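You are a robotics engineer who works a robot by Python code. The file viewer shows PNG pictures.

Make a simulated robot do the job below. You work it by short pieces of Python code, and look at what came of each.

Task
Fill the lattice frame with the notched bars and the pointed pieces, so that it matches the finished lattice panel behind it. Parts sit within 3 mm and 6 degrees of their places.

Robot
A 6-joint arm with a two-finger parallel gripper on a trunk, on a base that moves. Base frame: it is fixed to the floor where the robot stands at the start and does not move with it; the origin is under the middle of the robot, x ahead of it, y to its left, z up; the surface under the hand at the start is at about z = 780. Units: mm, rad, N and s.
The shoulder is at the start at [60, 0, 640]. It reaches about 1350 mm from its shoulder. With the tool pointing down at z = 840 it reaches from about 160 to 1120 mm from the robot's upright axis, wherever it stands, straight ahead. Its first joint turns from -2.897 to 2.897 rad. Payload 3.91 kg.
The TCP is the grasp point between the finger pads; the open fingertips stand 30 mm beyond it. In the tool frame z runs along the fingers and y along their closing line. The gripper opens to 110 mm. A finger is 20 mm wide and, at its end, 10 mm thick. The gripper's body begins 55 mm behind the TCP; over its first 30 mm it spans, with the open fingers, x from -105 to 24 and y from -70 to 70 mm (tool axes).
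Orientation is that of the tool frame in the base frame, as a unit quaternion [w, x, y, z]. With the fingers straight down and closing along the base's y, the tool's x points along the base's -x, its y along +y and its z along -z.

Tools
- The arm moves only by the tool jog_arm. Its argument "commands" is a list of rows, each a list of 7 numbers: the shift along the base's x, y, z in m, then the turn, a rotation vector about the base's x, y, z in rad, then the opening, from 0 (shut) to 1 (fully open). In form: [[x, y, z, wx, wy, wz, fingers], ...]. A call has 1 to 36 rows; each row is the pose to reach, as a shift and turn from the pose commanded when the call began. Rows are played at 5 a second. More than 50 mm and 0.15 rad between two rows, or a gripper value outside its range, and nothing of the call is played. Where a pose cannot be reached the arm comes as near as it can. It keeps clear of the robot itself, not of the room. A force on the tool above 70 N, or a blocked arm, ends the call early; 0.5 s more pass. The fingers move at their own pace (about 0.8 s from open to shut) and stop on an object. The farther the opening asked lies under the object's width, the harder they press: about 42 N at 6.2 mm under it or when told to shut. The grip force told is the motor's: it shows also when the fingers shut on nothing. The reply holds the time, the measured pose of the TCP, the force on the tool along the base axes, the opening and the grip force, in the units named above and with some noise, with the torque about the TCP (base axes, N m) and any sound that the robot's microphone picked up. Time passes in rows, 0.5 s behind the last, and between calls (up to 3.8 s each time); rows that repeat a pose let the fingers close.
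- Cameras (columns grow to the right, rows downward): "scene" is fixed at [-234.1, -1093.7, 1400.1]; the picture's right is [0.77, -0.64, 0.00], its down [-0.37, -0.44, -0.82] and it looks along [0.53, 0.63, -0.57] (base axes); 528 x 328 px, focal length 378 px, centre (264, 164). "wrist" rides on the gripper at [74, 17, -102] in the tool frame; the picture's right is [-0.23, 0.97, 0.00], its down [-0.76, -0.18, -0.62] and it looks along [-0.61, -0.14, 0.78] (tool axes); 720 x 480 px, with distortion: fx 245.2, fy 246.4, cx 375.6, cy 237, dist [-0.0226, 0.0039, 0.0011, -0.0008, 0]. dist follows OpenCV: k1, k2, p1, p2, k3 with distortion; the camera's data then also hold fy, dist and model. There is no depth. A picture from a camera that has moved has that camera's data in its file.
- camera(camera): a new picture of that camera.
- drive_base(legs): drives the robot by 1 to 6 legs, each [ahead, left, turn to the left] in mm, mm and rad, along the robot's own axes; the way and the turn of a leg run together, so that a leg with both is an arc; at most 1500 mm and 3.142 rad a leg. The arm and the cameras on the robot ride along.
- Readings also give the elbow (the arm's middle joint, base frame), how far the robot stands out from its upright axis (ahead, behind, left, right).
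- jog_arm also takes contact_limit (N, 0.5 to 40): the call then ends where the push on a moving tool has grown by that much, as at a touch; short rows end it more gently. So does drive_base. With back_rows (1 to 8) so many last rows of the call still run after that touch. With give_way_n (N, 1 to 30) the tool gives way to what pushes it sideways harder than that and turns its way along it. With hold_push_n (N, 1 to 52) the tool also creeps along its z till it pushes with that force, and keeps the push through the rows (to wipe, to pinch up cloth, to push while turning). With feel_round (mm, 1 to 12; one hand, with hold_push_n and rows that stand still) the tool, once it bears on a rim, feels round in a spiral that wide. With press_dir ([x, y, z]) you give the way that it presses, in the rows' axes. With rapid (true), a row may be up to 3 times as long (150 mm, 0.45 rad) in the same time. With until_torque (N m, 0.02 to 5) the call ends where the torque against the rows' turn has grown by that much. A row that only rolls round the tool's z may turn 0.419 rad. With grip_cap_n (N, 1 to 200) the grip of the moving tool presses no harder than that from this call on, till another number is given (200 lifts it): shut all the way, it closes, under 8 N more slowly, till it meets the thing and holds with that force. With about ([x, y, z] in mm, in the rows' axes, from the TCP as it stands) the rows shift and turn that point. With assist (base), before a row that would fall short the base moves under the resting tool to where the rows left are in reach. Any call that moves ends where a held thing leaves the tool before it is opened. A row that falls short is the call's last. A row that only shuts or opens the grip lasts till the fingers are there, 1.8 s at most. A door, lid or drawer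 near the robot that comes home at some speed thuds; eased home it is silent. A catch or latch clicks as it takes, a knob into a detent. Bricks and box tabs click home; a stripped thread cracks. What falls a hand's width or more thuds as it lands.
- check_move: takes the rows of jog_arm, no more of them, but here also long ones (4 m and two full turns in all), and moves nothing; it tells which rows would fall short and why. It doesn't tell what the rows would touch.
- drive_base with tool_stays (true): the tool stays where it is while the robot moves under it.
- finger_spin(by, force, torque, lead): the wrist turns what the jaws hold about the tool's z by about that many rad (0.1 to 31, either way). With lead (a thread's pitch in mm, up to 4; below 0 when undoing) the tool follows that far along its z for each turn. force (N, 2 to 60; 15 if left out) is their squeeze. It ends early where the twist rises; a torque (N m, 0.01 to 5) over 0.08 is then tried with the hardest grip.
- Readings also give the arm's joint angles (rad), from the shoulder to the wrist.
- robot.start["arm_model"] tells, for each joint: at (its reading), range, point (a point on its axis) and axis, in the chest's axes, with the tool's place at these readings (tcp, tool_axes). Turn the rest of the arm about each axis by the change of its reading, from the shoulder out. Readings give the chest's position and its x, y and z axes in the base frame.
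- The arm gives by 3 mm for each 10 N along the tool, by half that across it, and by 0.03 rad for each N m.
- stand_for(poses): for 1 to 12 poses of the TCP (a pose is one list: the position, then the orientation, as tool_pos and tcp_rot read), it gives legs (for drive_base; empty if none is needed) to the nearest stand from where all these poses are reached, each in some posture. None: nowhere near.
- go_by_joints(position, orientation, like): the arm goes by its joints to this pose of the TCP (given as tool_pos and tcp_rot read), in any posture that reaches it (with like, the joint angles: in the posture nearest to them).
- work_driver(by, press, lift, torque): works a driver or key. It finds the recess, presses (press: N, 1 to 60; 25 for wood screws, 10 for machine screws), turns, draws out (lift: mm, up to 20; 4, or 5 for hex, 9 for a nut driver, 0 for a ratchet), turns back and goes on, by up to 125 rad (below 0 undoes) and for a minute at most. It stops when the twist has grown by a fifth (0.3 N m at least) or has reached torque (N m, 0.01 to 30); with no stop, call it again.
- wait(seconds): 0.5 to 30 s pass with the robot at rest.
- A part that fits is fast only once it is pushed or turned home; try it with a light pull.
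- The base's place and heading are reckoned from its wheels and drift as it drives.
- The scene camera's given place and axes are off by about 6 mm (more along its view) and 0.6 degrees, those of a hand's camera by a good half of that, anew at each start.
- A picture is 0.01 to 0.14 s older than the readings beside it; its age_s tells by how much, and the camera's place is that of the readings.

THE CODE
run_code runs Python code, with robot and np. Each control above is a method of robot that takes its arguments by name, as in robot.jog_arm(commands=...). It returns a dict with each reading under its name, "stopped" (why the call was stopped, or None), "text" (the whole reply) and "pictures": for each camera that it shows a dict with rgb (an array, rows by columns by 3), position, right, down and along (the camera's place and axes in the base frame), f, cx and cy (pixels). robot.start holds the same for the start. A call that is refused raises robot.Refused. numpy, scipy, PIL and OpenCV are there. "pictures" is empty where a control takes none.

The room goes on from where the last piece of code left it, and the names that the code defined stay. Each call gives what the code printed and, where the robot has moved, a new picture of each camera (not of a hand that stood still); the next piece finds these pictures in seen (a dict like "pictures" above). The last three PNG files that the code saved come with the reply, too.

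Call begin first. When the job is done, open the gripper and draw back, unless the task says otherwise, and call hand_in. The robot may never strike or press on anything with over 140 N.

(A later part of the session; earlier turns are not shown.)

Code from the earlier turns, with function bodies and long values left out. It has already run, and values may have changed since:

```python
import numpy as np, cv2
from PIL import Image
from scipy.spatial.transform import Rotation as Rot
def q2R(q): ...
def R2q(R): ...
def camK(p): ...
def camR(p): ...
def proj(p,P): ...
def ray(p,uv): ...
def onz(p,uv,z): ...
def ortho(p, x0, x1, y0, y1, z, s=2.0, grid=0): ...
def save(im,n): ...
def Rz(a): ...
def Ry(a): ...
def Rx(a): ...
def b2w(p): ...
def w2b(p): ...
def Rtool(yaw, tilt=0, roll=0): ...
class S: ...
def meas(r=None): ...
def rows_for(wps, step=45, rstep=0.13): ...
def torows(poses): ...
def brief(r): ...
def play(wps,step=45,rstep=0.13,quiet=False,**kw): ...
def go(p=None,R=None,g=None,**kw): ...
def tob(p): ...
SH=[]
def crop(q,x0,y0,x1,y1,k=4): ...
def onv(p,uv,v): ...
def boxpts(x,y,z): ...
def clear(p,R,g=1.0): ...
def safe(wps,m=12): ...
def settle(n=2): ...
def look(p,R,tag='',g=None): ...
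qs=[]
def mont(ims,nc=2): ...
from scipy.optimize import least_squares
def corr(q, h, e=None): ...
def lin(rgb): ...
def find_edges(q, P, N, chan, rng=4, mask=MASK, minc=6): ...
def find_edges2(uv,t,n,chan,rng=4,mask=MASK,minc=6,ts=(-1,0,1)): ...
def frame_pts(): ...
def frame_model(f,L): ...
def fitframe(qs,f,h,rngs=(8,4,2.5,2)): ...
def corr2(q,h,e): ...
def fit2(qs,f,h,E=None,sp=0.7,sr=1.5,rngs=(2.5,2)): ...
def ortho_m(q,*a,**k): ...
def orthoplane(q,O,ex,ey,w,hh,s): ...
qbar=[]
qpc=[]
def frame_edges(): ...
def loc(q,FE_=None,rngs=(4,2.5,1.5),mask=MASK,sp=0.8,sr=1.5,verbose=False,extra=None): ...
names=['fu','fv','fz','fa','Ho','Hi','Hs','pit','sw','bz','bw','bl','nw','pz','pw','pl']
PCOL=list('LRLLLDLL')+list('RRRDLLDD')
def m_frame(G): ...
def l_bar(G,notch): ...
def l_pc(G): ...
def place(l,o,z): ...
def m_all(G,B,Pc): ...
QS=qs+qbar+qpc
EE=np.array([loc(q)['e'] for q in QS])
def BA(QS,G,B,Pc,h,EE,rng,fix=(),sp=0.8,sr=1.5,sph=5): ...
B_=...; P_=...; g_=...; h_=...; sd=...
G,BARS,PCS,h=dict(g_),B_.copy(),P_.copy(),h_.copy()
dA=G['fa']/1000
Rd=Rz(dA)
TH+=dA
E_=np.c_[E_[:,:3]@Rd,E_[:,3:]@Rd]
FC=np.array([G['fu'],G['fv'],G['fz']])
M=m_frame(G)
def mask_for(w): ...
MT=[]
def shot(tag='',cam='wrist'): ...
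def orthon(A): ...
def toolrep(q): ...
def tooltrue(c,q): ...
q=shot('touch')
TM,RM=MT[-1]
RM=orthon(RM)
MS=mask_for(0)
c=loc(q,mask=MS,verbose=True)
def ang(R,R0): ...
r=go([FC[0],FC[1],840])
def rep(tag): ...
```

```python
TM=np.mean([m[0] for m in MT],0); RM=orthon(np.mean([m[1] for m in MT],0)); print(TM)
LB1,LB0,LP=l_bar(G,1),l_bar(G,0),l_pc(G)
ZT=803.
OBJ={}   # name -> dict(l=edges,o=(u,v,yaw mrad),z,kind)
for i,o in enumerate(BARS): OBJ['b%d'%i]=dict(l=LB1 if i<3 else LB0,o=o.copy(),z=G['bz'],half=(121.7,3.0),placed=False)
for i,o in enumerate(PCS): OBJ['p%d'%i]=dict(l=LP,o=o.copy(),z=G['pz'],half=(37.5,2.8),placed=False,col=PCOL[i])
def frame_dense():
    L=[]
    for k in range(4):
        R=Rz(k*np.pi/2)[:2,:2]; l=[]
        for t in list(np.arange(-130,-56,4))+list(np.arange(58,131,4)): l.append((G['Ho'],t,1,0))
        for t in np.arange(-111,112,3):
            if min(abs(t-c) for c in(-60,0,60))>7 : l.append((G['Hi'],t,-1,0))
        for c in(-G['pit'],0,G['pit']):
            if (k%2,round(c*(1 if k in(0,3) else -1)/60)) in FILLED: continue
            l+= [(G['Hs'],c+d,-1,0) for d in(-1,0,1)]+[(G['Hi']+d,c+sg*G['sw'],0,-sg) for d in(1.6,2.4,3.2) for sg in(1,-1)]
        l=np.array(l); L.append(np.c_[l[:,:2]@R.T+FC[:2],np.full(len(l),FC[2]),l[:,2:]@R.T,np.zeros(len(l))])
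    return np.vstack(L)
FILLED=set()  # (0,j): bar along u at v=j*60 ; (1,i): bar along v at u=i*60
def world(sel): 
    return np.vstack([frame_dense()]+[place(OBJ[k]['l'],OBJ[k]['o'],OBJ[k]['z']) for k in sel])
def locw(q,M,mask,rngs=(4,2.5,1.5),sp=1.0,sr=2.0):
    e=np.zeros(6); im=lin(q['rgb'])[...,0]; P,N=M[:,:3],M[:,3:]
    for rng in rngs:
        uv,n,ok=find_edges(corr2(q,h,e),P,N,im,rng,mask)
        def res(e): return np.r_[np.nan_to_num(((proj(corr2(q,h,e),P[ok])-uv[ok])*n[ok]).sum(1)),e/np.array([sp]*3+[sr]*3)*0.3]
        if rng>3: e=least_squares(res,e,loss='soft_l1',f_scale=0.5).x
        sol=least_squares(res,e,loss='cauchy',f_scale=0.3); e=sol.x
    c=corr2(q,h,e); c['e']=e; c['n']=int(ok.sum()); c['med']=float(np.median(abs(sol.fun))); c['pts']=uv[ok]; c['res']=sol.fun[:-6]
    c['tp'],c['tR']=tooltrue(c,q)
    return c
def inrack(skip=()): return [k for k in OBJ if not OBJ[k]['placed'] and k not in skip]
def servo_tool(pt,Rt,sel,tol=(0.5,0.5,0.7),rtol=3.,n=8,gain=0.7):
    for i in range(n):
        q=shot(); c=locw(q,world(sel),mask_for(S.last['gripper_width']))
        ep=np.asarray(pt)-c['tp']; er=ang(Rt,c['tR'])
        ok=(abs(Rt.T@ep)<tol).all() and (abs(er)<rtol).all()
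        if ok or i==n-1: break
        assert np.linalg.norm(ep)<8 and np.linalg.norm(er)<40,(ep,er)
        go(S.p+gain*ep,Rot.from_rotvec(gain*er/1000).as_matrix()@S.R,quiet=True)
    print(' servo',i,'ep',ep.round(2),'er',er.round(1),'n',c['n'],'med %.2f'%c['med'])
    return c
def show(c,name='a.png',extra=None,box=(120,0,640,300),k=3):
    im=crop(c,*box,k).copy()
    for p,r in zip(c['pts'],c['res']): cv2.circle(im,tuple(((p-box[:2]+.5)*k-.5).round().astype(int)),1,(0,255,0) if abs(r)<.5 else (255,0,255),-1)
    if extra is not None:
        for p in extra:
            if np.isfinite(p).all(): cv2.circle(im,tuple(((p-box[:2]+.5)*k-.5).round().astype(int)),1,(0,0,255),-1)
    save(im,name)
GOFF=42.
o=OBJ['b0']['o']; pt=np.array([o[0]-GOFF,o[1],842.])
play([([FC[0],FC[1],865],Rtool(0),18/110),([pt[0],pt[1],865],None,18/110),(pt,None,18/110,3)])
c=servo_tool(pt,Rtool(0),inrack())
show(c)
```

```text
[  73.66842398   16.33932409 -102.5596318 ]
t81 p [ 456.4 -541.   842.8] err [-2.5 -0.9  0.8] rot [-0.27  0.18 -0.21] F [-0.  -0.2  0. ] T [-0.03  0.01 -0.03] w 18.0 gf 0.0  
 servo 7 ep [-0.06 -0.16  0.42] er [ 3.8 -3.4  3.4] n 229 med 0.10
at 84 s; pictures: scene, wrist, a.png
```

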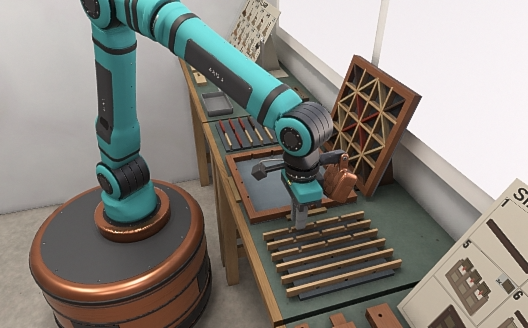

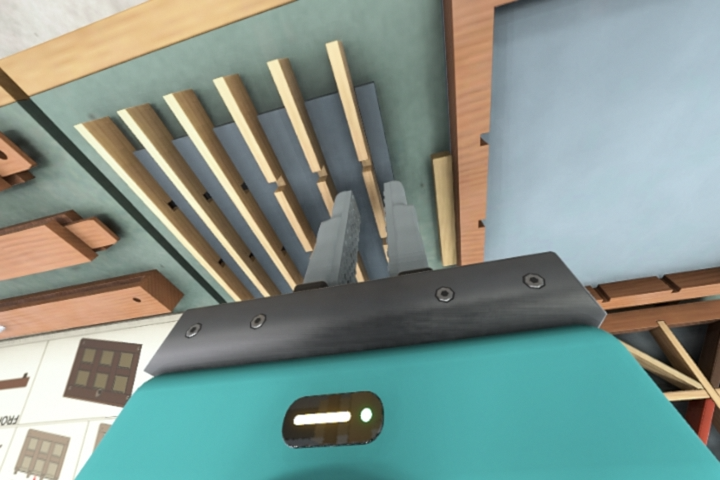

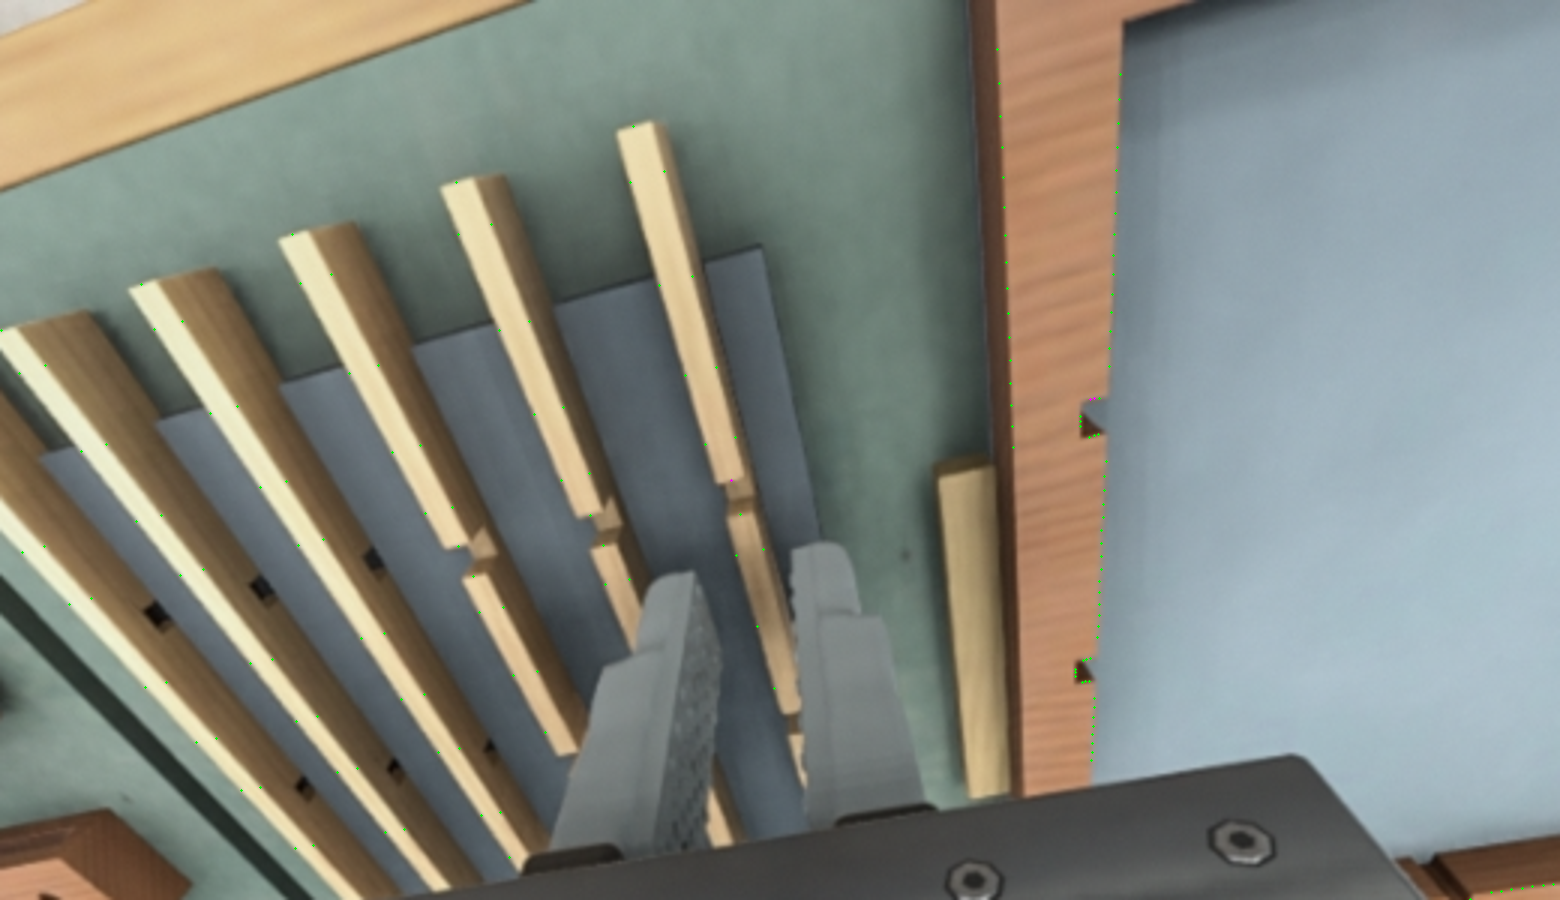

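```python
print(ang(S.R,Rtool(0)).round(1),S.p-pt)
sel=inrack(); MW=mask_for(18)
def rep(tag):
    q=shot(); c=locw(q,world(sel),MW); p,R=toolrep(q)
    print(tag,'cmd',(S.p-pt).round(1),ang(S.R,Rtool(0)).round(1),'enc',(p-pt).round(1),ang(R,Rtool(0)).round(1),'vis',(c['tp']-pt).round(1),ang(c['tR'],Rtool(0)).round(1))
def rv(x): return Rot.from_rotvec(np.array(x,float)/1000).as_matrix()
rep('now')
for y in (0,3,6,9,12,15,12,9,6,3,0,-3,-6,-9,-6,-3,0):
    go(pt,rv([0,0,y])@Rtool(0),quiet=True); rep('')
```

```text
[ 2.  -0.8  1.1] [ 0.66455737 -0.35781631  0.15460017]
now cmd [ 0.7 -0.4  0.2] [ 2.  -0.8  1.1] enc [ 0.4 -0.6 -0.9] [-4.7  2.9 -3.2] vis [ 0.1  0.2 -0.4] [-3.8  3.5 -3.5]
 cmd [0. 0. 0.] [ 0. -0. -0.] enc [ 0.4 -0.6 -0.9] [-4.6  2.8 -3.2] vis [ 0.1  0.2 -0.4] [-3.7  3.6 -3.5]
 cmd [0. 0. 0.] [ 0. -0.  3.] enc [ 0.3 -0.6 -0.9] [-4.7  2.9 -3.2] vis [ 0.   0.2 -0.4] [-3.7  3.5 -3.5]
 cmd [0. 0. 0.] [ 0. -0.  6.] enc [-1.3  0.5  0.4] [-4.1  3.5  4.9] vis [-0.5  0.1 -0.2] [-3.3  4.6  4.7]
 cmd [0. 0. 0.] [ 0. -0.  9.] enc [-1.2  0.5  0.3] [-4.   3.8  5.7] vis [-0.4  0.1 -0.1] [-3.3  4.8  5.5]
 cmd [0. 0. 0.] [ 0. -0. 12.] enc [-1.2  0.5  0.3] [-4.   3.7  5.6] vis [-0.4  0.1 -0.2] [-3.3  4.7  5.3]
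 cmd [0. 0. 0.] [ 0. -0. 15.] enc [-0.1  1.3 -1. ] [-2.8  4.8 10.7] vis [-0.3 -0.1 -0.4] [-2.7  5.6 10.7]
 cmd [0. 0. 0.] [ 0. -0. 12.] enc [-1.1 -0.5 -0.1] [-2.5  5.7 13.5] vis [-0.9 -0.1 -0.1] [-2.7  5.9 13.9]
 cmd [0. 0. 0.] [ 0. -0.  9.] enc [-1.5  0.3 -0.1] [-4.   1.2  7.4] vis [-0.9  0.6  0.1] [-3.9  1.4  7. ]
 cmd [0. 0. 0.] [ 0. -0.  6.] enc [-1.4  0.1 -0.5] [-3.7  2.1  8. ] vis [-0.7  0.3 -0.2] [-3.4  2.5  7.8]
 cmd [0. 0. 0.] [0. 0. 3.] enc [-1.4  0.1 -0.6] [-3.6  2.1  8. ] vis [-0.7  0.4 -0.3] [-3.5  2.4  7.8]
 cmd [0. 0. 0.] [-0.  0.  0.] enc [-0.5  1.7  1.2] [-3.9  3.3 -2.1] vis [-1.2  1.4  0.3] [-3.1  3.8 -1. ]
 cmd [0. 0. 0.] [-0.  0. -3.] enc [-0.3  1.3  0.6] [-3.8  3.5 -2.2] vis [-1.   1.  -0.3] [-3.1  3.8 -1.3]
 cmd [0. 0. 0.] [-0.  0. -6.] enc [-0.3  1.3  0.8] [-3.8  3.4 -2.1] vis [-1.   1.  -0.3] [-3.1  3.8 -1.1]
 cmd [0. 0. 0.] [-0.  0. -9.] enc [-0.4  0.8  0.4] [ -1.4   3.4 -10.3] vis [-0.8  0.8  0.3] [ -2.5   5.1 -10.1]
 cmd [0. 0. 0.] [-0.  0. -6.] enc [-0.3  0.7 -0.1] [ -1.4   3.5 -10. ] vis [-0.7  0.6 -0.2] [ -2.4   5.4 -10. ]
 cmd [0. 0. 0.] [ 0.  0. -3.] enc [-0.3  0.7 -0.1] [-1.4  3.5 -9.9] vis [-0.7  0.6 -0.2] [-2.4  5.4 -9.7]
 cmd [0. 0. 0.] [ 0. -0. -0.] enc [-0.3  1.3 -1. ] [-4.6 -2.7 -1.2] vis [-0.9  0.5 -0.5] [-4.1 -0.7 -1.7]
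at 91 s; pictures: scene, wrist
```

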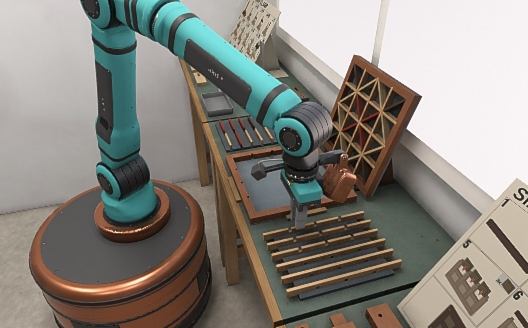

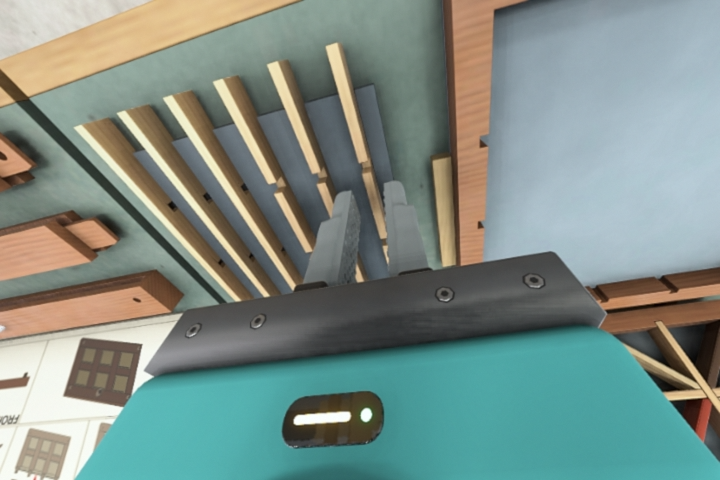

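```python
for y in (0,0,1,2,3,4):
    play([(pt,rv([0,0,y+30])@Rtool(0),S.g,1),(None,None,S.g,1),(pt,rv([0,0,y])@Rtool(0),S.g,1)],quiet=True); rep('step+')
for y in (0,0,1,2,3,4):
    play([(pt,rv([0,0,y+30])@Rtool(0),S.g,1),(None,None,S.g,1),(pt,rv([0,0,y])@Rtool(0),S.g,6)],quiet=True); rep('ramp+')
for y in (0,0,0):
    w=[(pt,rv([0,0,y+a])@Rtool(0),S.g,1) for a in (30,-24,18,-14,10,-7,4,0)]
    play(w,quiet=True); rep('dith')
for k in range(4):
    play([(pt+[0,0,8],Rtool(0),S.g,2),(None,None,S.g,1),(pt,None,S.g,8)],quiet=True); rep('down')
```

```text
step+ cmd [0. 0. 0.] [ 0.  0. -0.] enc [-1.1 -0.2 -0.1] [-3.   0.2  0. ] vis [-0.6  0.2 -0.4] [-3.4  0.8  1. ]
step+ cmd [0. 0. 0.] [ 0.  0. -0.] enc [-1.2 -0.4 -0.6] [-3.1  2.2 -1. ] vis [-1.2  0.1 -0.2] [-2.5  3.4  0.5]
step+ cmd [0. 0. 0.] [0. 0. 1.] enc [-0.7  0.4 -1. ] [-1.6  1.7 -3.5] vis [-0.4  0.6 -0.5] [-2.3  3.9 -1.9]
step+ cmd [0. 0. 0.] [0. 0. 2.] enc [-0.3  0.9 -1.4] [-0.4  3.4  3.8] vis [-0.7  0.3 -1.1] [-2.   3.7  2.2]
step+ cmd [0. 0. 0.] [0. 0. 3.] enc [-0.3  0.6 -0.8] [-0.7  1.6  2.4] vis [-0.7  0.  -0.6] [-2.1  2.5  0.5]
step+ cmd [0. 0. 0.] [0. 0. 4.] enc [ 0.3  0.5 -0.3] [-2.6  3.1  6.7] vis [-0.3  0.3 -0.2] [-1.5  3.9  7. ]
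ramp+ cmd [0. 0. 0.] [ 0.  0. -0.] enc [-1.9  0.8 -1.2] [-2.5  4.6  3.1] vis [-1.1  0.9 -0.4] [-1.3  3.8  2.1]
ramp+ cmd [0. 0. 0.] [ 0.  0. -0.] enc [-1.3  1.   0.3] [-0.5  2.6  1.5] vis [-1.3  0.  -0.6] [-1.2  2.2  2.7]
ramp+ cmd [0. 0. 0.] [0. 0. 1.] enc [-0.6 -0.  -0.4] [-1.5 -0.9  5.5] vis [-0.5 -0.   0.1] [-1.5 -0.1  6.2]
ramp+ cmd [0. 0. 0.] [0. 0. 2.] enc [-1.5  0.3 -0.5] [-1.4 -0.9  1.9] vis [-1.  -0.5 -0.7] [-0.6  0.4  3.4]
ramp+ cmd [0. 0. 0.] [0. 0. 3.] enc [-1.9  0.1  0.1] [1.5 2.8 6.8] vis [-1.2  0.1 -0.2] [0.4 3.1 6.5]
ramp+ cmd [0. 0. 0.] [0. 0. 4.] enc [-1.4  0.6 -0. ] [-0.   1.   2.7] vis [-1.3 -0.1 -0.7] [0.2 2.1 3.4]
dith cmd [0. 0. 0.] [0. 0. 0.] enc [-1.7 -1.5 -0.7] [-1.8 -1.5 -1.7] vis [-1.  -0.1 -0.2] [-0.1 -1.2 -1.5]
dith cmd [0. 0. 0.] [0. 0. 0.] enc [-0.4 -0.3 -0.8] [ 2.3  3.4 -1.1] vis [-0.   0.1 -0.7] [ 1.9  4.3 -1.8]
dith cmd [0. 0. 0.] [0. 0. 0.] enc [-1.3  0.2 -1. ] [ 1.5  4.  -1.6] vis [-1.  -0.2 -0.9] [ 2.5  4.7 -2.4]
down cmd [0. 0. 0.] [0. 0. 0.] enc [-1.1  0.7 -0.7] [ 1.3  4.  -1.6] vis [-0.8  0.2 -0.5] [ 2.3  4.6 -2.3]
down cmd [0. 0. 0.] [0. 0. 0.] enc [ 0.3  0.3 -0.5] [ 3.1  4.8 -1.6] vis [-0.4  0.  -0.9] [ 2.5  5.1 -2.4]
down cmd [0. 0. 0.] [0. 0. 0.] enc [ 0.1 -0.4  0. ] [ 3.2  4.8 -1.6] vis [-0.5 -0.6 -0.5] [ 2.5  4.8 -2.4]
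down cmd [0. 0. 0.] [0. 0. 0.] enc [-1.2  0.2 -1.3] [ 2.8  3.  -2. ] vis [-1.6  0.1 -0.1] [ 2.2  4.7 -2.4]
at 125 s; pictures: scene, wrist
```

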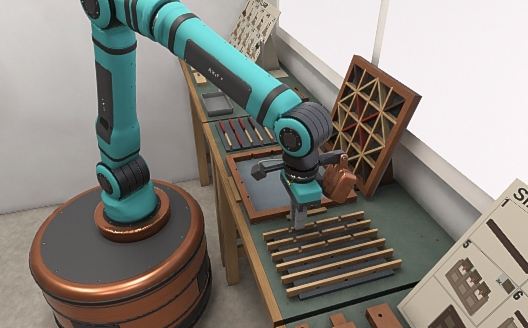

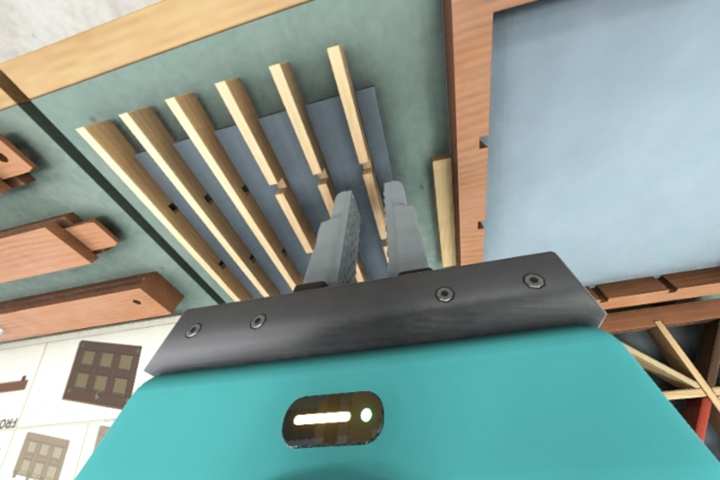

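```python
def servo_tool(pt,Rt,sel,tol=(0.6,0.4,0.7),n=8,gain=0.7):
    for i in range(n):
        q=shot(); c=locw(q,world(sel),mask_for(S.last['gripper_width']))
        ep=np.asarray(pt)-c['tp']; er=ang(Rt,c['tR'])
        if (abs(Rt.T@ep)<tol).all() or i==n-1: break
        assert np.linalg.norm(ep)<8 and np.linalg.norm(er)<40,(ep,er)
        go(S.p+gain*ep,quiet=True)
    print(' servo',i,'ep',ep.round(2),'er',er.round(1),'n',c['n'],'med %.2f'%c['med'])
    return c
def l_dense(name):
    ob=OBJ[name]; l=[]
    if name[0]=='b':
        for t in np.arange(-119,120,2.):
            if min(abs(t-c) for c in(-60,0,60))>6: l+=[(t,G['bw'],0,1),(t,-G['bw'],0,-1)]
        for d in np.arange(-1.5,1.6,0.5): l+=[(G['bl'],d,1,0),(-G['bl'],d,-1,0)]
    else:
        r=np.sqrt(.5)
        for t in np.arange(-32,33,1.5): l+=[(t,G['pw'],0,1),(t,-G['pw'],0,-1)]
        for a in(1,-1):
            for b in(1,-1):
                for d in(1.0,1.4,1.8): l.append((a*(G['pl']-d),b*d,a*r,b*r))
    return np.array(l,float)
def fitobj(c,l,p0,R0,mask,rngs=(3,2,1.5),free=(1,1,0,0,0,1)):
    # object pose (p0 = centre of top face, R0); refit in its own axes
    im=lin(c['rgb'])[...,0]; L=np.c_[l[:,:2],np.zeros(len(l))]; N=np.c_[l[:,2:],np.zeros(len(l))]
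    fr=np.array(free,bool); sg=np.array([3,3,1,5,5,30.])
    def pose(x):
        y=np.zeros(6); y[fr]=x; return p0+R0@y[:3],R0@rv(y[3:])
    x=np.zeros(fr.sum())
    for rng in rngs:
        p,R=pose(x); uv,n,ok=find_edges(c,L@R.T+p,N@R.T,im,rng,mask)
        def res(x):
            p,R=pose(x); return np.r_[np.nan_to_num(((proj(c,L[ok]@R.T+p)-uv[ok])*n[ok]).sum(1)),x/sg[fr]*0.3]
        sol=least_squares(res,x,loss='soft_l1' if rng>2.5 else 'cauchy',f_scale=0.3); x=sol.x
    p,R=pose(x)
    return p,R,dict(x=x,n=int(ok.sum()),med=float(np.median(abs(sol.fun))),pts=uv[ok],nend=int((ok&(abs(l[:,2])>.1)).sum()))
def objpose(name):
    ob=OBJ[name]; return np.array([ob['o'][0],ob['o'][1],ob['z']]),Rz(ob['o'][2]/1000)
def yawof(R): return np.arctan2(R[1,0],R[0,0])*1000
r=play([([pt[0]+.6,pt[1],824.3],None,S.g,6)],contact_limit=4)
pg=np.array([pt[0],pt[1],824.])
c=servo_tool(pg,Rtool(0),inrack())
r=play([(None,None,0.,1)]); r=settle(2); brief(r)
q=shot('grip'); MG=mask_for(6); c=locw(q,world(inrack(['b0'])),MG)
p,R,inf=fitobj(c,l_dense('b0'),*objpose('b0'),MG)
print(c['tp'],ang(c['tR'],Rtool(0)),p,yawof(R),inf['x'],inf['n'],inf['nend'],inf['med'])
H=dict(name='b0',t=c['tR'].T@(p-c['tp']),R=c['tR'].T@R); print(H)
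show(c,extra=inf['pts'])
```

```text
t126 p [ 458.5 -540.5  824.2] err [-1.  -0.5 -0.1] rot [0.27 0.41 0.02] F [-1.4 -0.5 -0.3] T [-0.    0.03  0.  ] w 18.0 gf 0.0  
 servo 6 ep [ 0.51 -0.27  0.64] er [-2.5 -4.9  2.4] n 208 med 0.10
t130 p [ 457.9 -539.5  825.1] err [-1.4  0.8  1.3] rot [ 0.02 -0.11 -0.1 ] F [0.1 0.9 0.2] T [ 0.01 -0.02 -0.01] w 4.8 gf 41.8  
t130 p [ 457.9 -539.6  824.7] err [-1.4  0.7  0.9] rot [ 0.02 -0.11 -0.1 ] F [-0.6  0.3  0.2] T [0.02 0.06 0.01] w 4.8 gf 41.8  
[ 458.27571513 -540.05593377  823.80264543] [ 0.55835506 -1.09120237 -2.59996525] [ 500.86808347 -540.46305417  802.94889079] -0.8829799328090824 [-0.01841312 -0.41517415 -0.68891062] 61 7 0.20819541469255945
{'name': 'b0', 't': array([-42.57051714,  -0.30806677,  20.90001999]), 'R': array([[-0.99999793,  0.00171729, -0.00109048],
       [ 0.00171668,  0.99999837,  0.00055977],
       [ 0.00109143,  0.0005579 , -0.99999925]])}
at 131 s; pictures: scene, wrist, a.png
```

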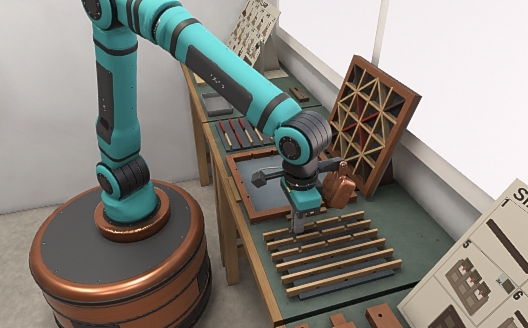

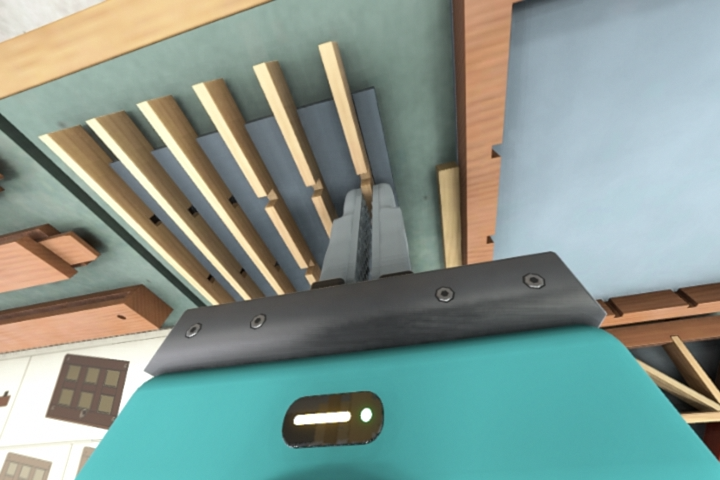

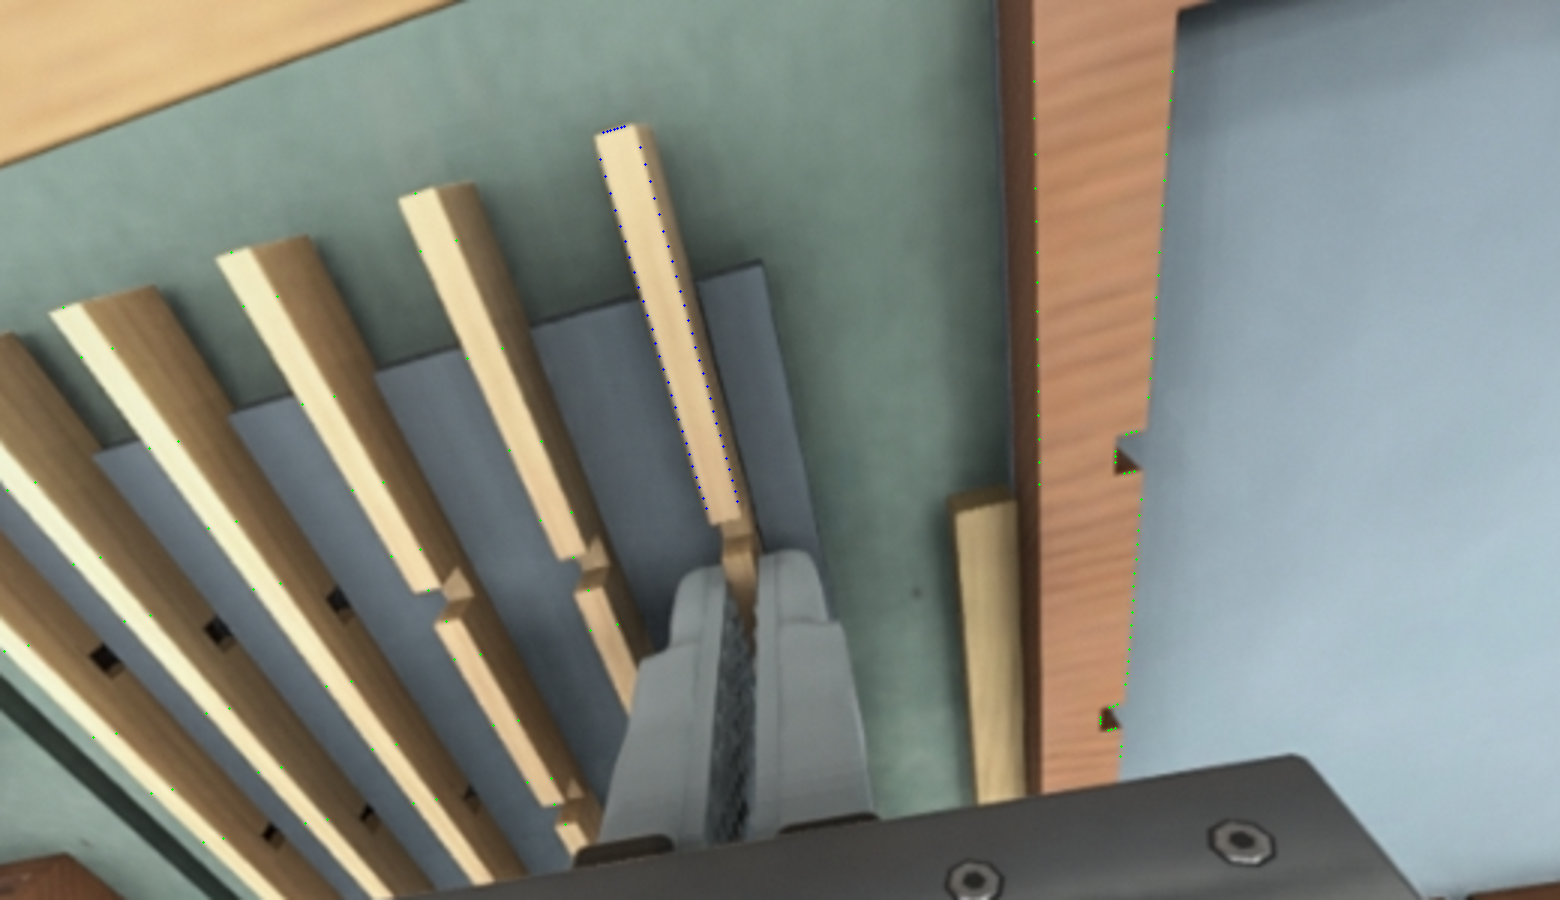

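```python
def held_mask(c,m,margin=1.5):
    m=m.copy(); p=c['tp']+c['tR']@H['t']; R=c['tR']@H['R']; a,b=OBJ[H['name']]['half']
    xs=np.linspace(-a-margin,a+margin,13)
    for x0,x1 in zip(xs[:-1],xs[1:]):
        uv=proj(c,boxpts((x0,x1),(-b-margin,b+margin),(0,-20))@R.T+p)
        if np.isfinite(uv).all(): cv2.fillConvexPoly(m,cv2.convexHull(uv.round().astype(np.int32)),0)
    return m
def nominal(q):
    c=corr2(q,h,np.zeros(6)); c['e']=np.zeros(6); c['tp'],c['tR']=tooltrue(c,q); return c
def placed(): return [k for k in OBJ if OBJ[k]['placed']]
def see(sel=(),refit=True,update=False):
    q=shot('held'); m=held_mask(nominal(q),MG)
    c=locw(q,world(sel),m)
    p=c['tp']+c['tR']@H['t']; R=c['tR']@H['R']
    if refit:
        p,R,inf=fitobj(c,l_dense(H['name']),p,R,MG); c['inf']=inf
        if update: H['t']=c['tR'].T@(p-c['tp']); H['R']=c['tR'].T@R
    c['op'],c['oR']=p,R
    return c
def toolfor(p,R):
    Rt=R@H['R'].T; return p-Rt@H['t'],Rt
r=play([(S.p+[0,0,12],None,0.,6)],contact_limit=8)
r=go(S.p+[0,0,25])
c=see(inrack(['b0']),update=True); print(c['inf']['x'],c['inf']['med'])
TP=np.array([FC[0],FC[1],ZT]); TR=Rz(-np.pi/2)
p1,R1=toolfor(TP+[0,0,30],TR)
w=[([459,-420,865],None,0.),([470,-400,865],R1,0.),([p1[0],p1[1],865],R1,0.),(p1,R1,0.,3)]
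print(safe(w)); r=play(w,step=35,rstep=0.1)
def err(c,TP,TR):
    return TR.T@(c['op']-TP),Rot.from_matrix(TR.T@c['oR']).as_rotvec()*1000
c=see(); print(c['inf']['x'],c['inf']['med'],c['n'],c['med'],err(c,TP,TR)); show(c,extra=c['inf']['pts'])
```

```text
t132 p [ 457.2 -540.5  836.3] err [-2.1 -0.3  0.5] rot [ 0.02 -0.11 -0.1 ] F [-0.1 -0.2  0.3] T [-0.01  0.02 -0.03] w 4.8 gf 42.4  
t133 p [ 457.3 -539.7  859.6] err [-2.   0.5 -1.2] rot [ 0.02 -0.11 -0.1 ] F [-0.5 -1.3 -0.1] T [0.03 0.01 0.03] w 4.8 gf 41.8  
[0.0133488  0.22111155 2.88162294] 0.20239296249330124
[ 97.  823.8]
t138 p [ 501.8 -306.   853.6] err [ 0.6  1.3 -0.3] rot [0.29 0.16 0.28] F [ 0.  -0.1 -0.5] T [-0.04  0.01 -0.04] w 4.8 gf 41.8  
[ 0.04899417 -0.08723041 -0.9650633 ] 0.2214833649950151 216 0.08996980428200234 (array([-0.65775986,  0.55891503, 28.79683132]), array([-4.81394519,  2.77050711,  1.99300947]))
at 138 s; pictures: scene, wrist, a.png
```

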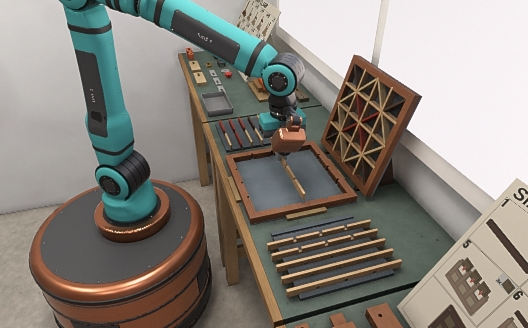

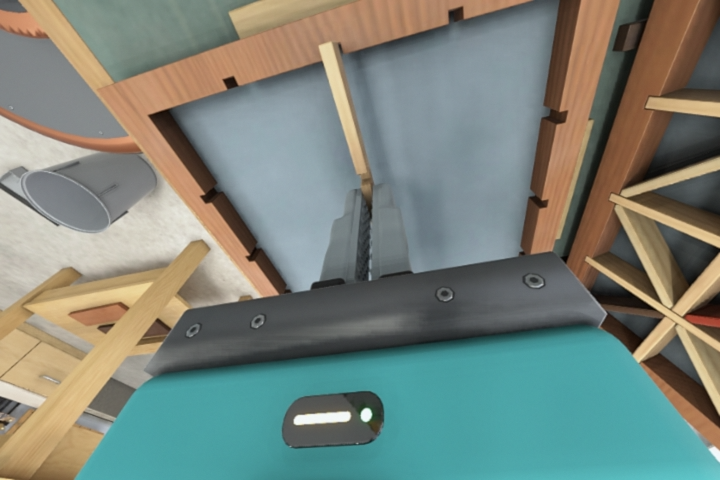

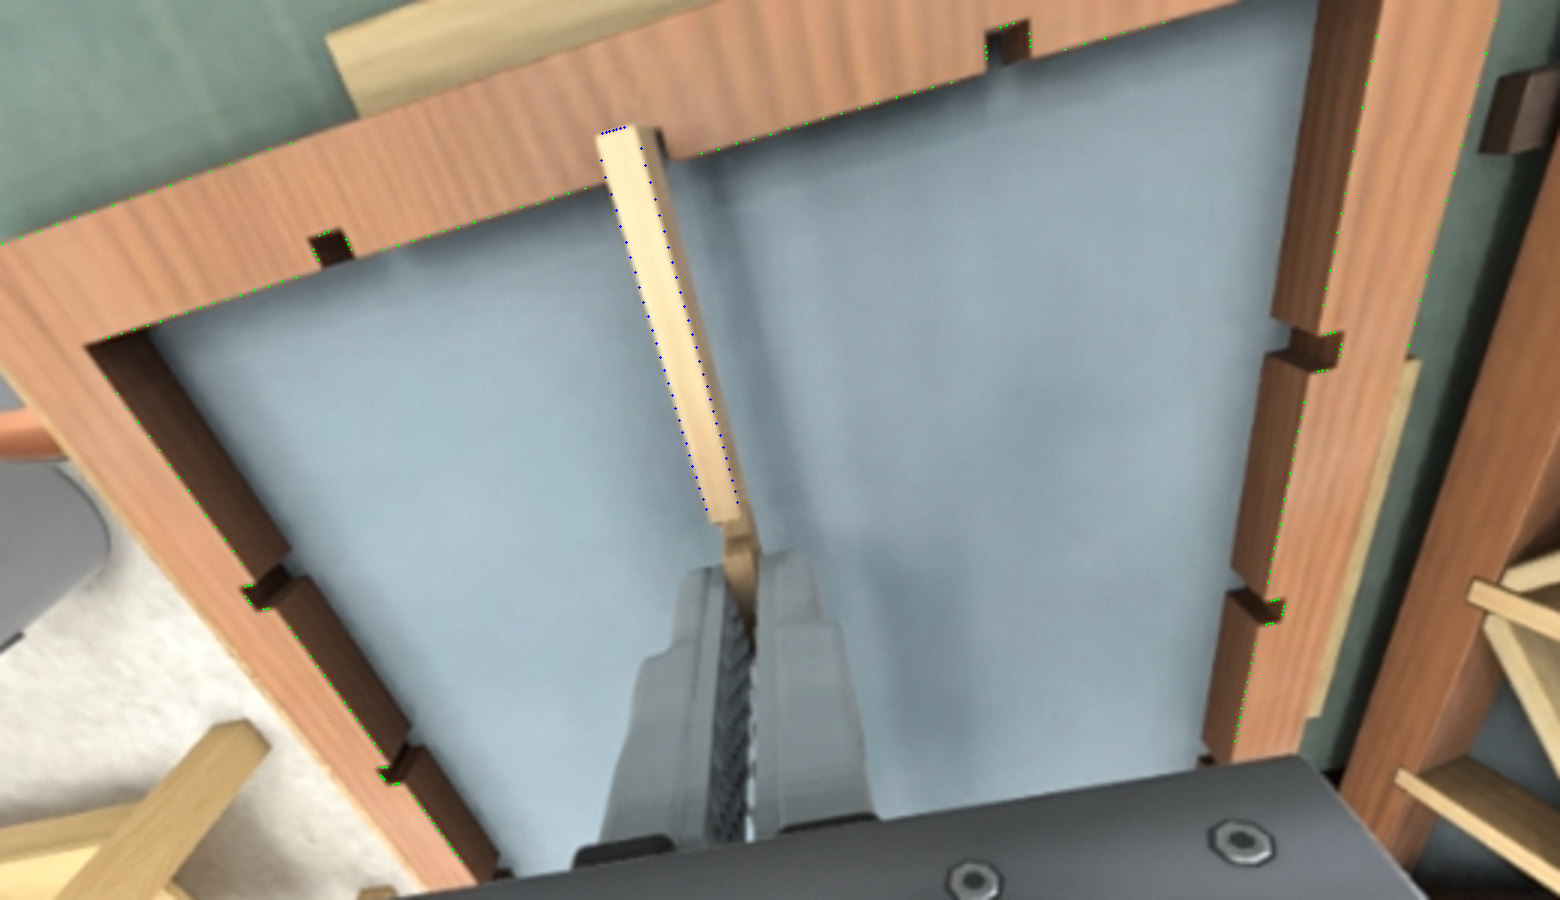

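```python
def edge_off(c,p,R,xs,hw,chan):
    out=[]
    for sg in(1,-1):
        L=np.c_[xs,np.full(len(xs),sg*hw),0*xs]; N=np.tile([0,sg,0.],(len(xs),1))
        P=L@R.T+p; uv,n,ok=find_edges(c,P,N@R.T,chan,2,np.ones_like(MG))
        sc=((proj(c,P+R[:,1])-proj(c,P))*n).sum(1)
        out.append(np.where(ok,((uv-proj(c,P))*n).sum(1)/sc+sg*hw,np.nan))
    return np.array(out)
xs=np.arange(-120,-65,1.)
import matplotlib; matplotlib.use('Agg')
import matplotlib.pyplot as plt
fig,ax=plt.subplots(2,1,figsize=(10,8))
for q in [x for x in SH if x['tag'] in('grip','held')]:
    cn=nominal(q); p=cn['tp']+cn['tR']@np.array([-42.57,0,20.9]); R=cn['tR']@np.diag([-1,1,-1.])
    o=edge_off(cn,p,R,xs,3.0,lin(q['rgb'])[...,0])
    for k in(0,1):
        ax[k].plot(xs,o[k],label=q['tag']); m=np.isfinite(o[k])&(xs>-115); print(q['tag'],k,np.polyfit(xs[m]+42.57,o[k][m],1)*[1000,1])
ax[0].legend(); fig.savefig('a.png')
```

```text
Traceback (most recent call last):
  File "code23", line 11, in <module>
    import matplotlib; matplotlib.use('Agg')
    ^^^^^^^^^^^^^^^^^
ModuleNotFoundError: No module named 'matplotlib'
at 138 s; pictures: none, as the robot has not moved
```

```python
for q in [x for x in SH if x['tag'] in('grip','held')]:
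    cn=nominal(q); p=cn['tp']+cn['tR']@np.array([-42.57,0,20.9]); R=cn['tR']@np.diag([-1,1,-1.])
    o=edge_off(cn,p,R,xs,3.0,lin(q['rgb'])[...,0])
    for k in(0,1):
        m=np.isfinite(o[k])&(xs>-115); print(q['tag'],k,(np.polyfit(xs[m]+42.57,o[k][m],1)*[1000,1]).round(2),np.nanmean(o[k].reshape(-1,5),1).round(2))
im=SH[-1]['rgb']
for y in(60,110,160): 
    x=int(328+(y-45)*0.3); print(y,im[y,x-14:x+22,0])
save(np.array(Image.fromarray(im[30:200,290:410]).resize((840,1190),Image.NEAREST)),'a.png')
```

```text
grip 0 [3.43 2.64] [2.38 2.37 2.41 2.42 2.49 2.45 2.55 2.51 2.53 2.55 2.51]
grip 1 [ 2.8  -3.32] [-3.49 -3.49 -3.51 -3.51 -3.45 -3.45 -3.43 -3.43 -3.4  -3.46 -3.35]
held 0 [3.25 2.62] [2.4  2.39 2.41 2.41 2.44 2.44 2.53 2.47 2.52 2.5  2.52]
held 1 [ 0.95 -3.37] [-3.4  -3.42 -3.43 -3.46 -3.42 -3.41 -3.4  -3.43 -3.37 -3.45 -3.37]
held 0 [2.22 2.57] [2.38 2.4  2.41 2.41 2.44 2.44 2.52 2.49 2.52 2.49 2.46]
held 1 [ 0.69 -3.37] [-3.45 -3.42 -3.41 -3.43 -3.39 -3.41 -3.4  -3.4  -3.39 -3.43 -3.36]
60 [176 172 160 159 208 252 255 255 255 255 254 254 254 255 254 255 255 252 225 170 153 156 153 144 122 110 105 103 104 104 101  98  94  92  90  88]
110 [138 138 140 150 188 238 255 255 255 253 252 251 251 255 255 255 243 204 161 153 155 149 146 141 141 138 136 134 132 126 123 121 118 118 119 118]
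160 [128 129 129 138 177 221 232 228 227 229 233 233 230 228 222 203 170 147 146 143 146 142 135 131 131 130 125 124 122 119 117 118 119 118 120 119]
at 138 s; pictures: a.png
```

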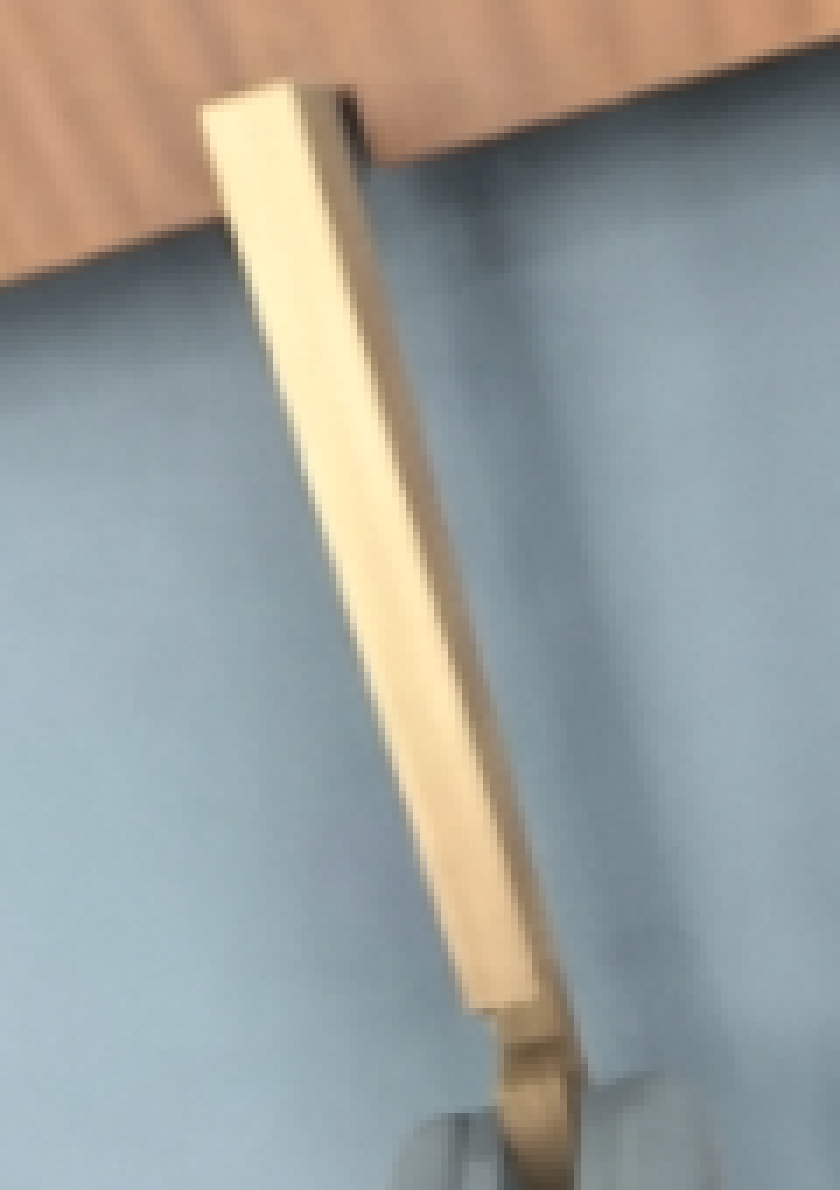

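```python
def chan_for(c,name):
    im=lin(c['rgb']); col=OBJ[name].get('col','L')
    return 0.5*(im[...,0]+im[...,1]) if col=='L' else im[...,0]
def fitobj(c,name,p0,R0,mask,rngs=(3,2,1.5),free=(1,1,0,0,0,1),syaw=30.):
    l=l_dense(name); im=chan_for(c,name); L=np.c_[l[:,:2],np.zeros(len(l))]; N=np.c_[l[:,2:],np.zeros(len(l))]
    fr=np.array(free,bool); sg=np.r_[np.array([3,3,1,5,5,syaw])[fr],0.5]
    def pose(x):
        y=np.zeros(6); y[fr]=x[:-1]; return p0+R0@y[:3],R0@rv(y[3:])
    x=np.zeros(fr.sum()+1); side=(abs(l[:,2])<.1)[:,None]
    for rng in rngs:
        p,R=pose(x); uv,n,ok=find_edges(c,(L+N*side*x[-1])@R.T+p,N@R.T,im,rng,mask,minc=4)
        def res(x):
            p,R=pose(x); return np.r_[np.nan_to_num(((proj(c,(L+N*side*x[-1])[ok]@R.T+p)-uv[ok])*n[ok]).sum(1)),x/sg*0.3]
        sol=least_squares(res,x,loss='soft_l1',f_scale=0.3); x=sol.x
    p,R=pose(x)
    return p,R,dict(x=x.round(2),n=int(ok.sum()),med=round(float(np.median(abs(sol.fun))),2),pts=uv[ok],nend=int((ok&~side[:,0]).sum()))
def see(sel=(),refit=True,update=False):
    q=shot('held'); m=held_mask(nominal(q),MG)
    c=locw(q,world(sel),m)
    p=c['tp']+c['tR']@H['t']; R=c['tR']@H['R']
    if refit:
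        p1,R1,inf=fitobj(c,H['name'],p,R,MG); c['inf']=inf
        if update: p,R=p1,R1; H['t']=c['tR'].T@(p-c['tp']); H['R']=c['tR'].T@R
    c['op'],c['oR']=p,R
    return c
def ends(c,TP,TR):
    a=OBJ[H['name']]['half'][0]; L=np.array([[-a,0,-20],[a,0,-20.]])
    return ((L@c['oR'].T+c['op'])-(L@TR.T+TP))@TR
def status(c,TP,TR,tag=''):
    e=ends(c,TP,TR); r=S.last
    print(tag,'x %.2f y %.2f %.2f z %.1f %.1f'%(e[:,0].mean(),e[0,1],e[1,1],e[0,2],e[1,2]),'roll %.0f'%err(c,TP,TR)[1][0],'| inhand',c['inf']['x'] if 'inf' in c else '','| F',(TR.T@w2b(r['ft_force'])).round(1),'T',(TR.T@w2b(r['ft_torque'])).round(2),'n',c['n'],r['stopped'] and 'STOP' or '')
    return e
c=see(update=True); print(c['inf']['x'],c['inf']['med'],H)
def align(TP,TR,dz,sel=(),tol=(0.2,0.22),ytol=1.2,n=25,verbose=True):
    a=OBJ[H['name']]['half'][0]; nk=0
    for i in range(n):
        c=see(sel); e=ends(c,TP,TR)
        if verbose: status(c,TP,TR,' al%d'%i)
        m=e.mean(0); yaw=(e[1,1]-e[0,1])/(2*a)*1000
        if abs(m[0])<tol[0] and abs(e[:,1]).max()<tol[1] and abs(m[2]-dz)<0.7: return c,True
        assert abs(m[:2]).max()<6 and abs(yaw)<50,(m,yaw)
        # error of the grip point
        xg=(H['R'].T@(-H['t']))[0]; d=np.array([m[0],m[1]+yaw/1000*xg,m[2]-dz])
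        if abs(yaw)>ytol:
            R1=rv([0,0,-0.5*yaw if abs(yaw)<6 else -0.8*yaw])@S.R; p1=S.p-TR@(d*0.6)
            play([(p1,rv([0,0,14])@R1,S.g,1),(None,None,S.g,1),(p1,R1,S.g,1),(None,None,S.g,1)],quiet=True)
        else:
            d[1]=m[1]; g=np.array([0.6,0.6,0.6 if abs(d[2])<2 else 0.9]); go(S.p-TR@(d*g),quiet=True)
    return c,False
r=play([(S.p-[0,0,5.5],None,0.,5)],quiet=True)
c,ok=align(TP,TR,22.2); print(ok)
```

```text
[ 0.06 -0.26 -3.26 -0.16] 0.03 {'name': 'b0', 't': array([-42.64798708,  -0.34334634,  20.90008472]), 'R': array([[-0.99999851,  0.00133807, -0.00109048],
       [ 0.00133746,  0.99999895,  0.00055977],
       [ 0.00109122,  0.00055831, -0.99999925]])}
 al0 x 0.01 y -0.04 -0.08 z 23.8 23.2 roll -5 | inhand [ 0.    0.02  0.09 -0.16] | F [-0.1  0.5  0.7] T [-0.03  0.03 -0.04] n 206 
 al1 x 0.08 y -0.05 -0.13 z 23.6 23.0 roll -5 | inhand [-0.    0.03  0.15 -0.15] | F [ 0.1 -0.5  0.2] T [-0.    0.03  0.  ] n 207 
 al2 x 0.24 y 0.05 -0.02 z 23.3 22.6 roll -5 | inhand [-0.   -0.02 -0.24 -0.16] | F [-0.3  0.3  0.6] T [ 0.03  0.01 -0.01] n 206 
 al3 x 0.14 y -0.73 -0.84 z 22.9 22.3 roll -5 | inhand [-0.    0.01 -0.06 -0.15] | F [ 0.1 -0.8  0. ] T [ 0.01 -0.01  0.02] n 204 
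 al4 x -0.44 y -0.15 -0.24 z 22.3 21.8 roll -5 | inhand [-0.    0.01 -0.09 -0.15] | F [-0.5  0.4 -0.5] T [-0.   -0.02 -0.01] n 206 
 al5 x -0.20 y -0.06 -0.14 z 22.0 21.4 roll -5 | inhand [-0.   -0.   -0.16 -0.15] | F [-0.7 -0.4 -0.6] T [-0.02 -0.01  0.04] n 206 
True
at 142 s; pictures: scene, wrist
```

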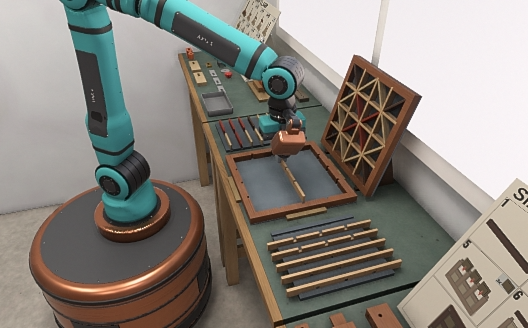

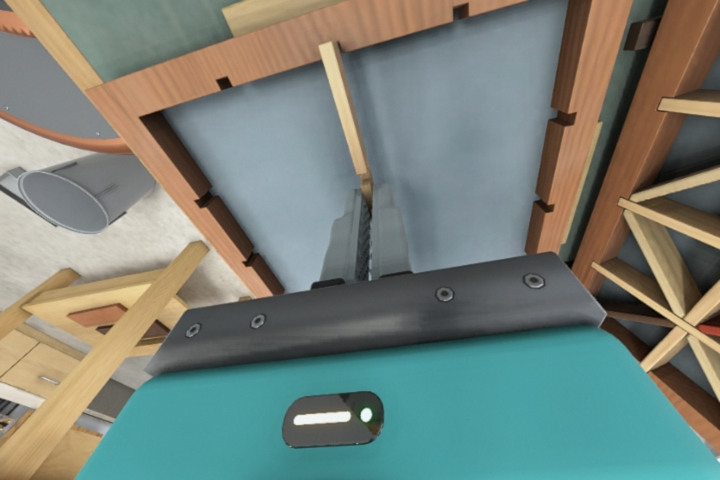

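```python
for k in range(5):
    r=play([(S.p-[0,0,1.0],None,0.,1),(None,None,0.,2)],quiet=True)
    c=see(); e=status(c,TP,TR,'dn%d'%k)
    if r['ft_force'][2]>2.5: break
print(r['text'])
show(c,extra=c['inf']['pts'])
```

```text
dn0 x -0.00 y 0.06 -0.03 z 20.6 20.1 roll -5 | inhand [-0.   -0.01 -0.22 -0.16] | F [ 0.9 -0.1  0.4] T [-0.02 -0.01  0.01] n 213 
dn1 x 0.15 y 0.17 0.12 z 20.2 19.7 roll -5 | inhand [-0.   -0.   -0.18 -0.15] | F [-0.7 -0.1  0.1] T [ 0.   -0.03  0.  ] n 209 
dn2 x -0.00 y -0.69 -0.78 z 18.9 18.3 roll -5 | inhand [-0.   -0.02 -0.27 -0.15] | F [ 0.3  0.3 -0.5] T [0.01 0.02 0.02] n 214 
dn3 x 0.16 y -0.58 -0.67 z 18.4 17.9 roll -5 | inhand [-0.   -0.04 -0.47 -0.15] | F [-0.6  0.5  0.1] T [-0.01 -0.01  0.03] n 214 
dn4 x 0.38 y -0.41 -0.38 z 16.7 16.3 roll -5 | inhand [ 0.01  0.01  0.04 -0.15] | F [-0.1 -0.3 -0.5] T [ 0.02 -0.    0.04] n 211 
time: 145.2
tool_pos: [340.9, -476.5, 841.5]
tcp_rot: [-0.002, 0.833, 0.553, 0.001]
ft_force: [-0.2, 0.2, -0.5]
mean force: [-0.38, -0.24, 0.13]
ft_torque: [-0.01, -0.02, 0.04]
gripper_width: 4.8
finger_force: 42.0
joint angles: [1.04, -0.017, 0.0, 2.018, 0.002, 1.141, 0.93]
elbow: [78.0, -31.5, 1233.8]
joints allow a turn about the tool's z of: [1.92, -3.84]
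robot x, y, heading: [-3.2, 1.2, 0.001]
stands out: [410.0, 305.0, 305.0, 589.0]
chest position: [61.0, -0.9, 639.6]
chest axes: [[1.0, 0.0, -0.0019], [0.0, 1.0, 0.0017], [0.0019, -0.0017, 1.0]]
at 145 s; pictures: scene, wrist, a.png
```

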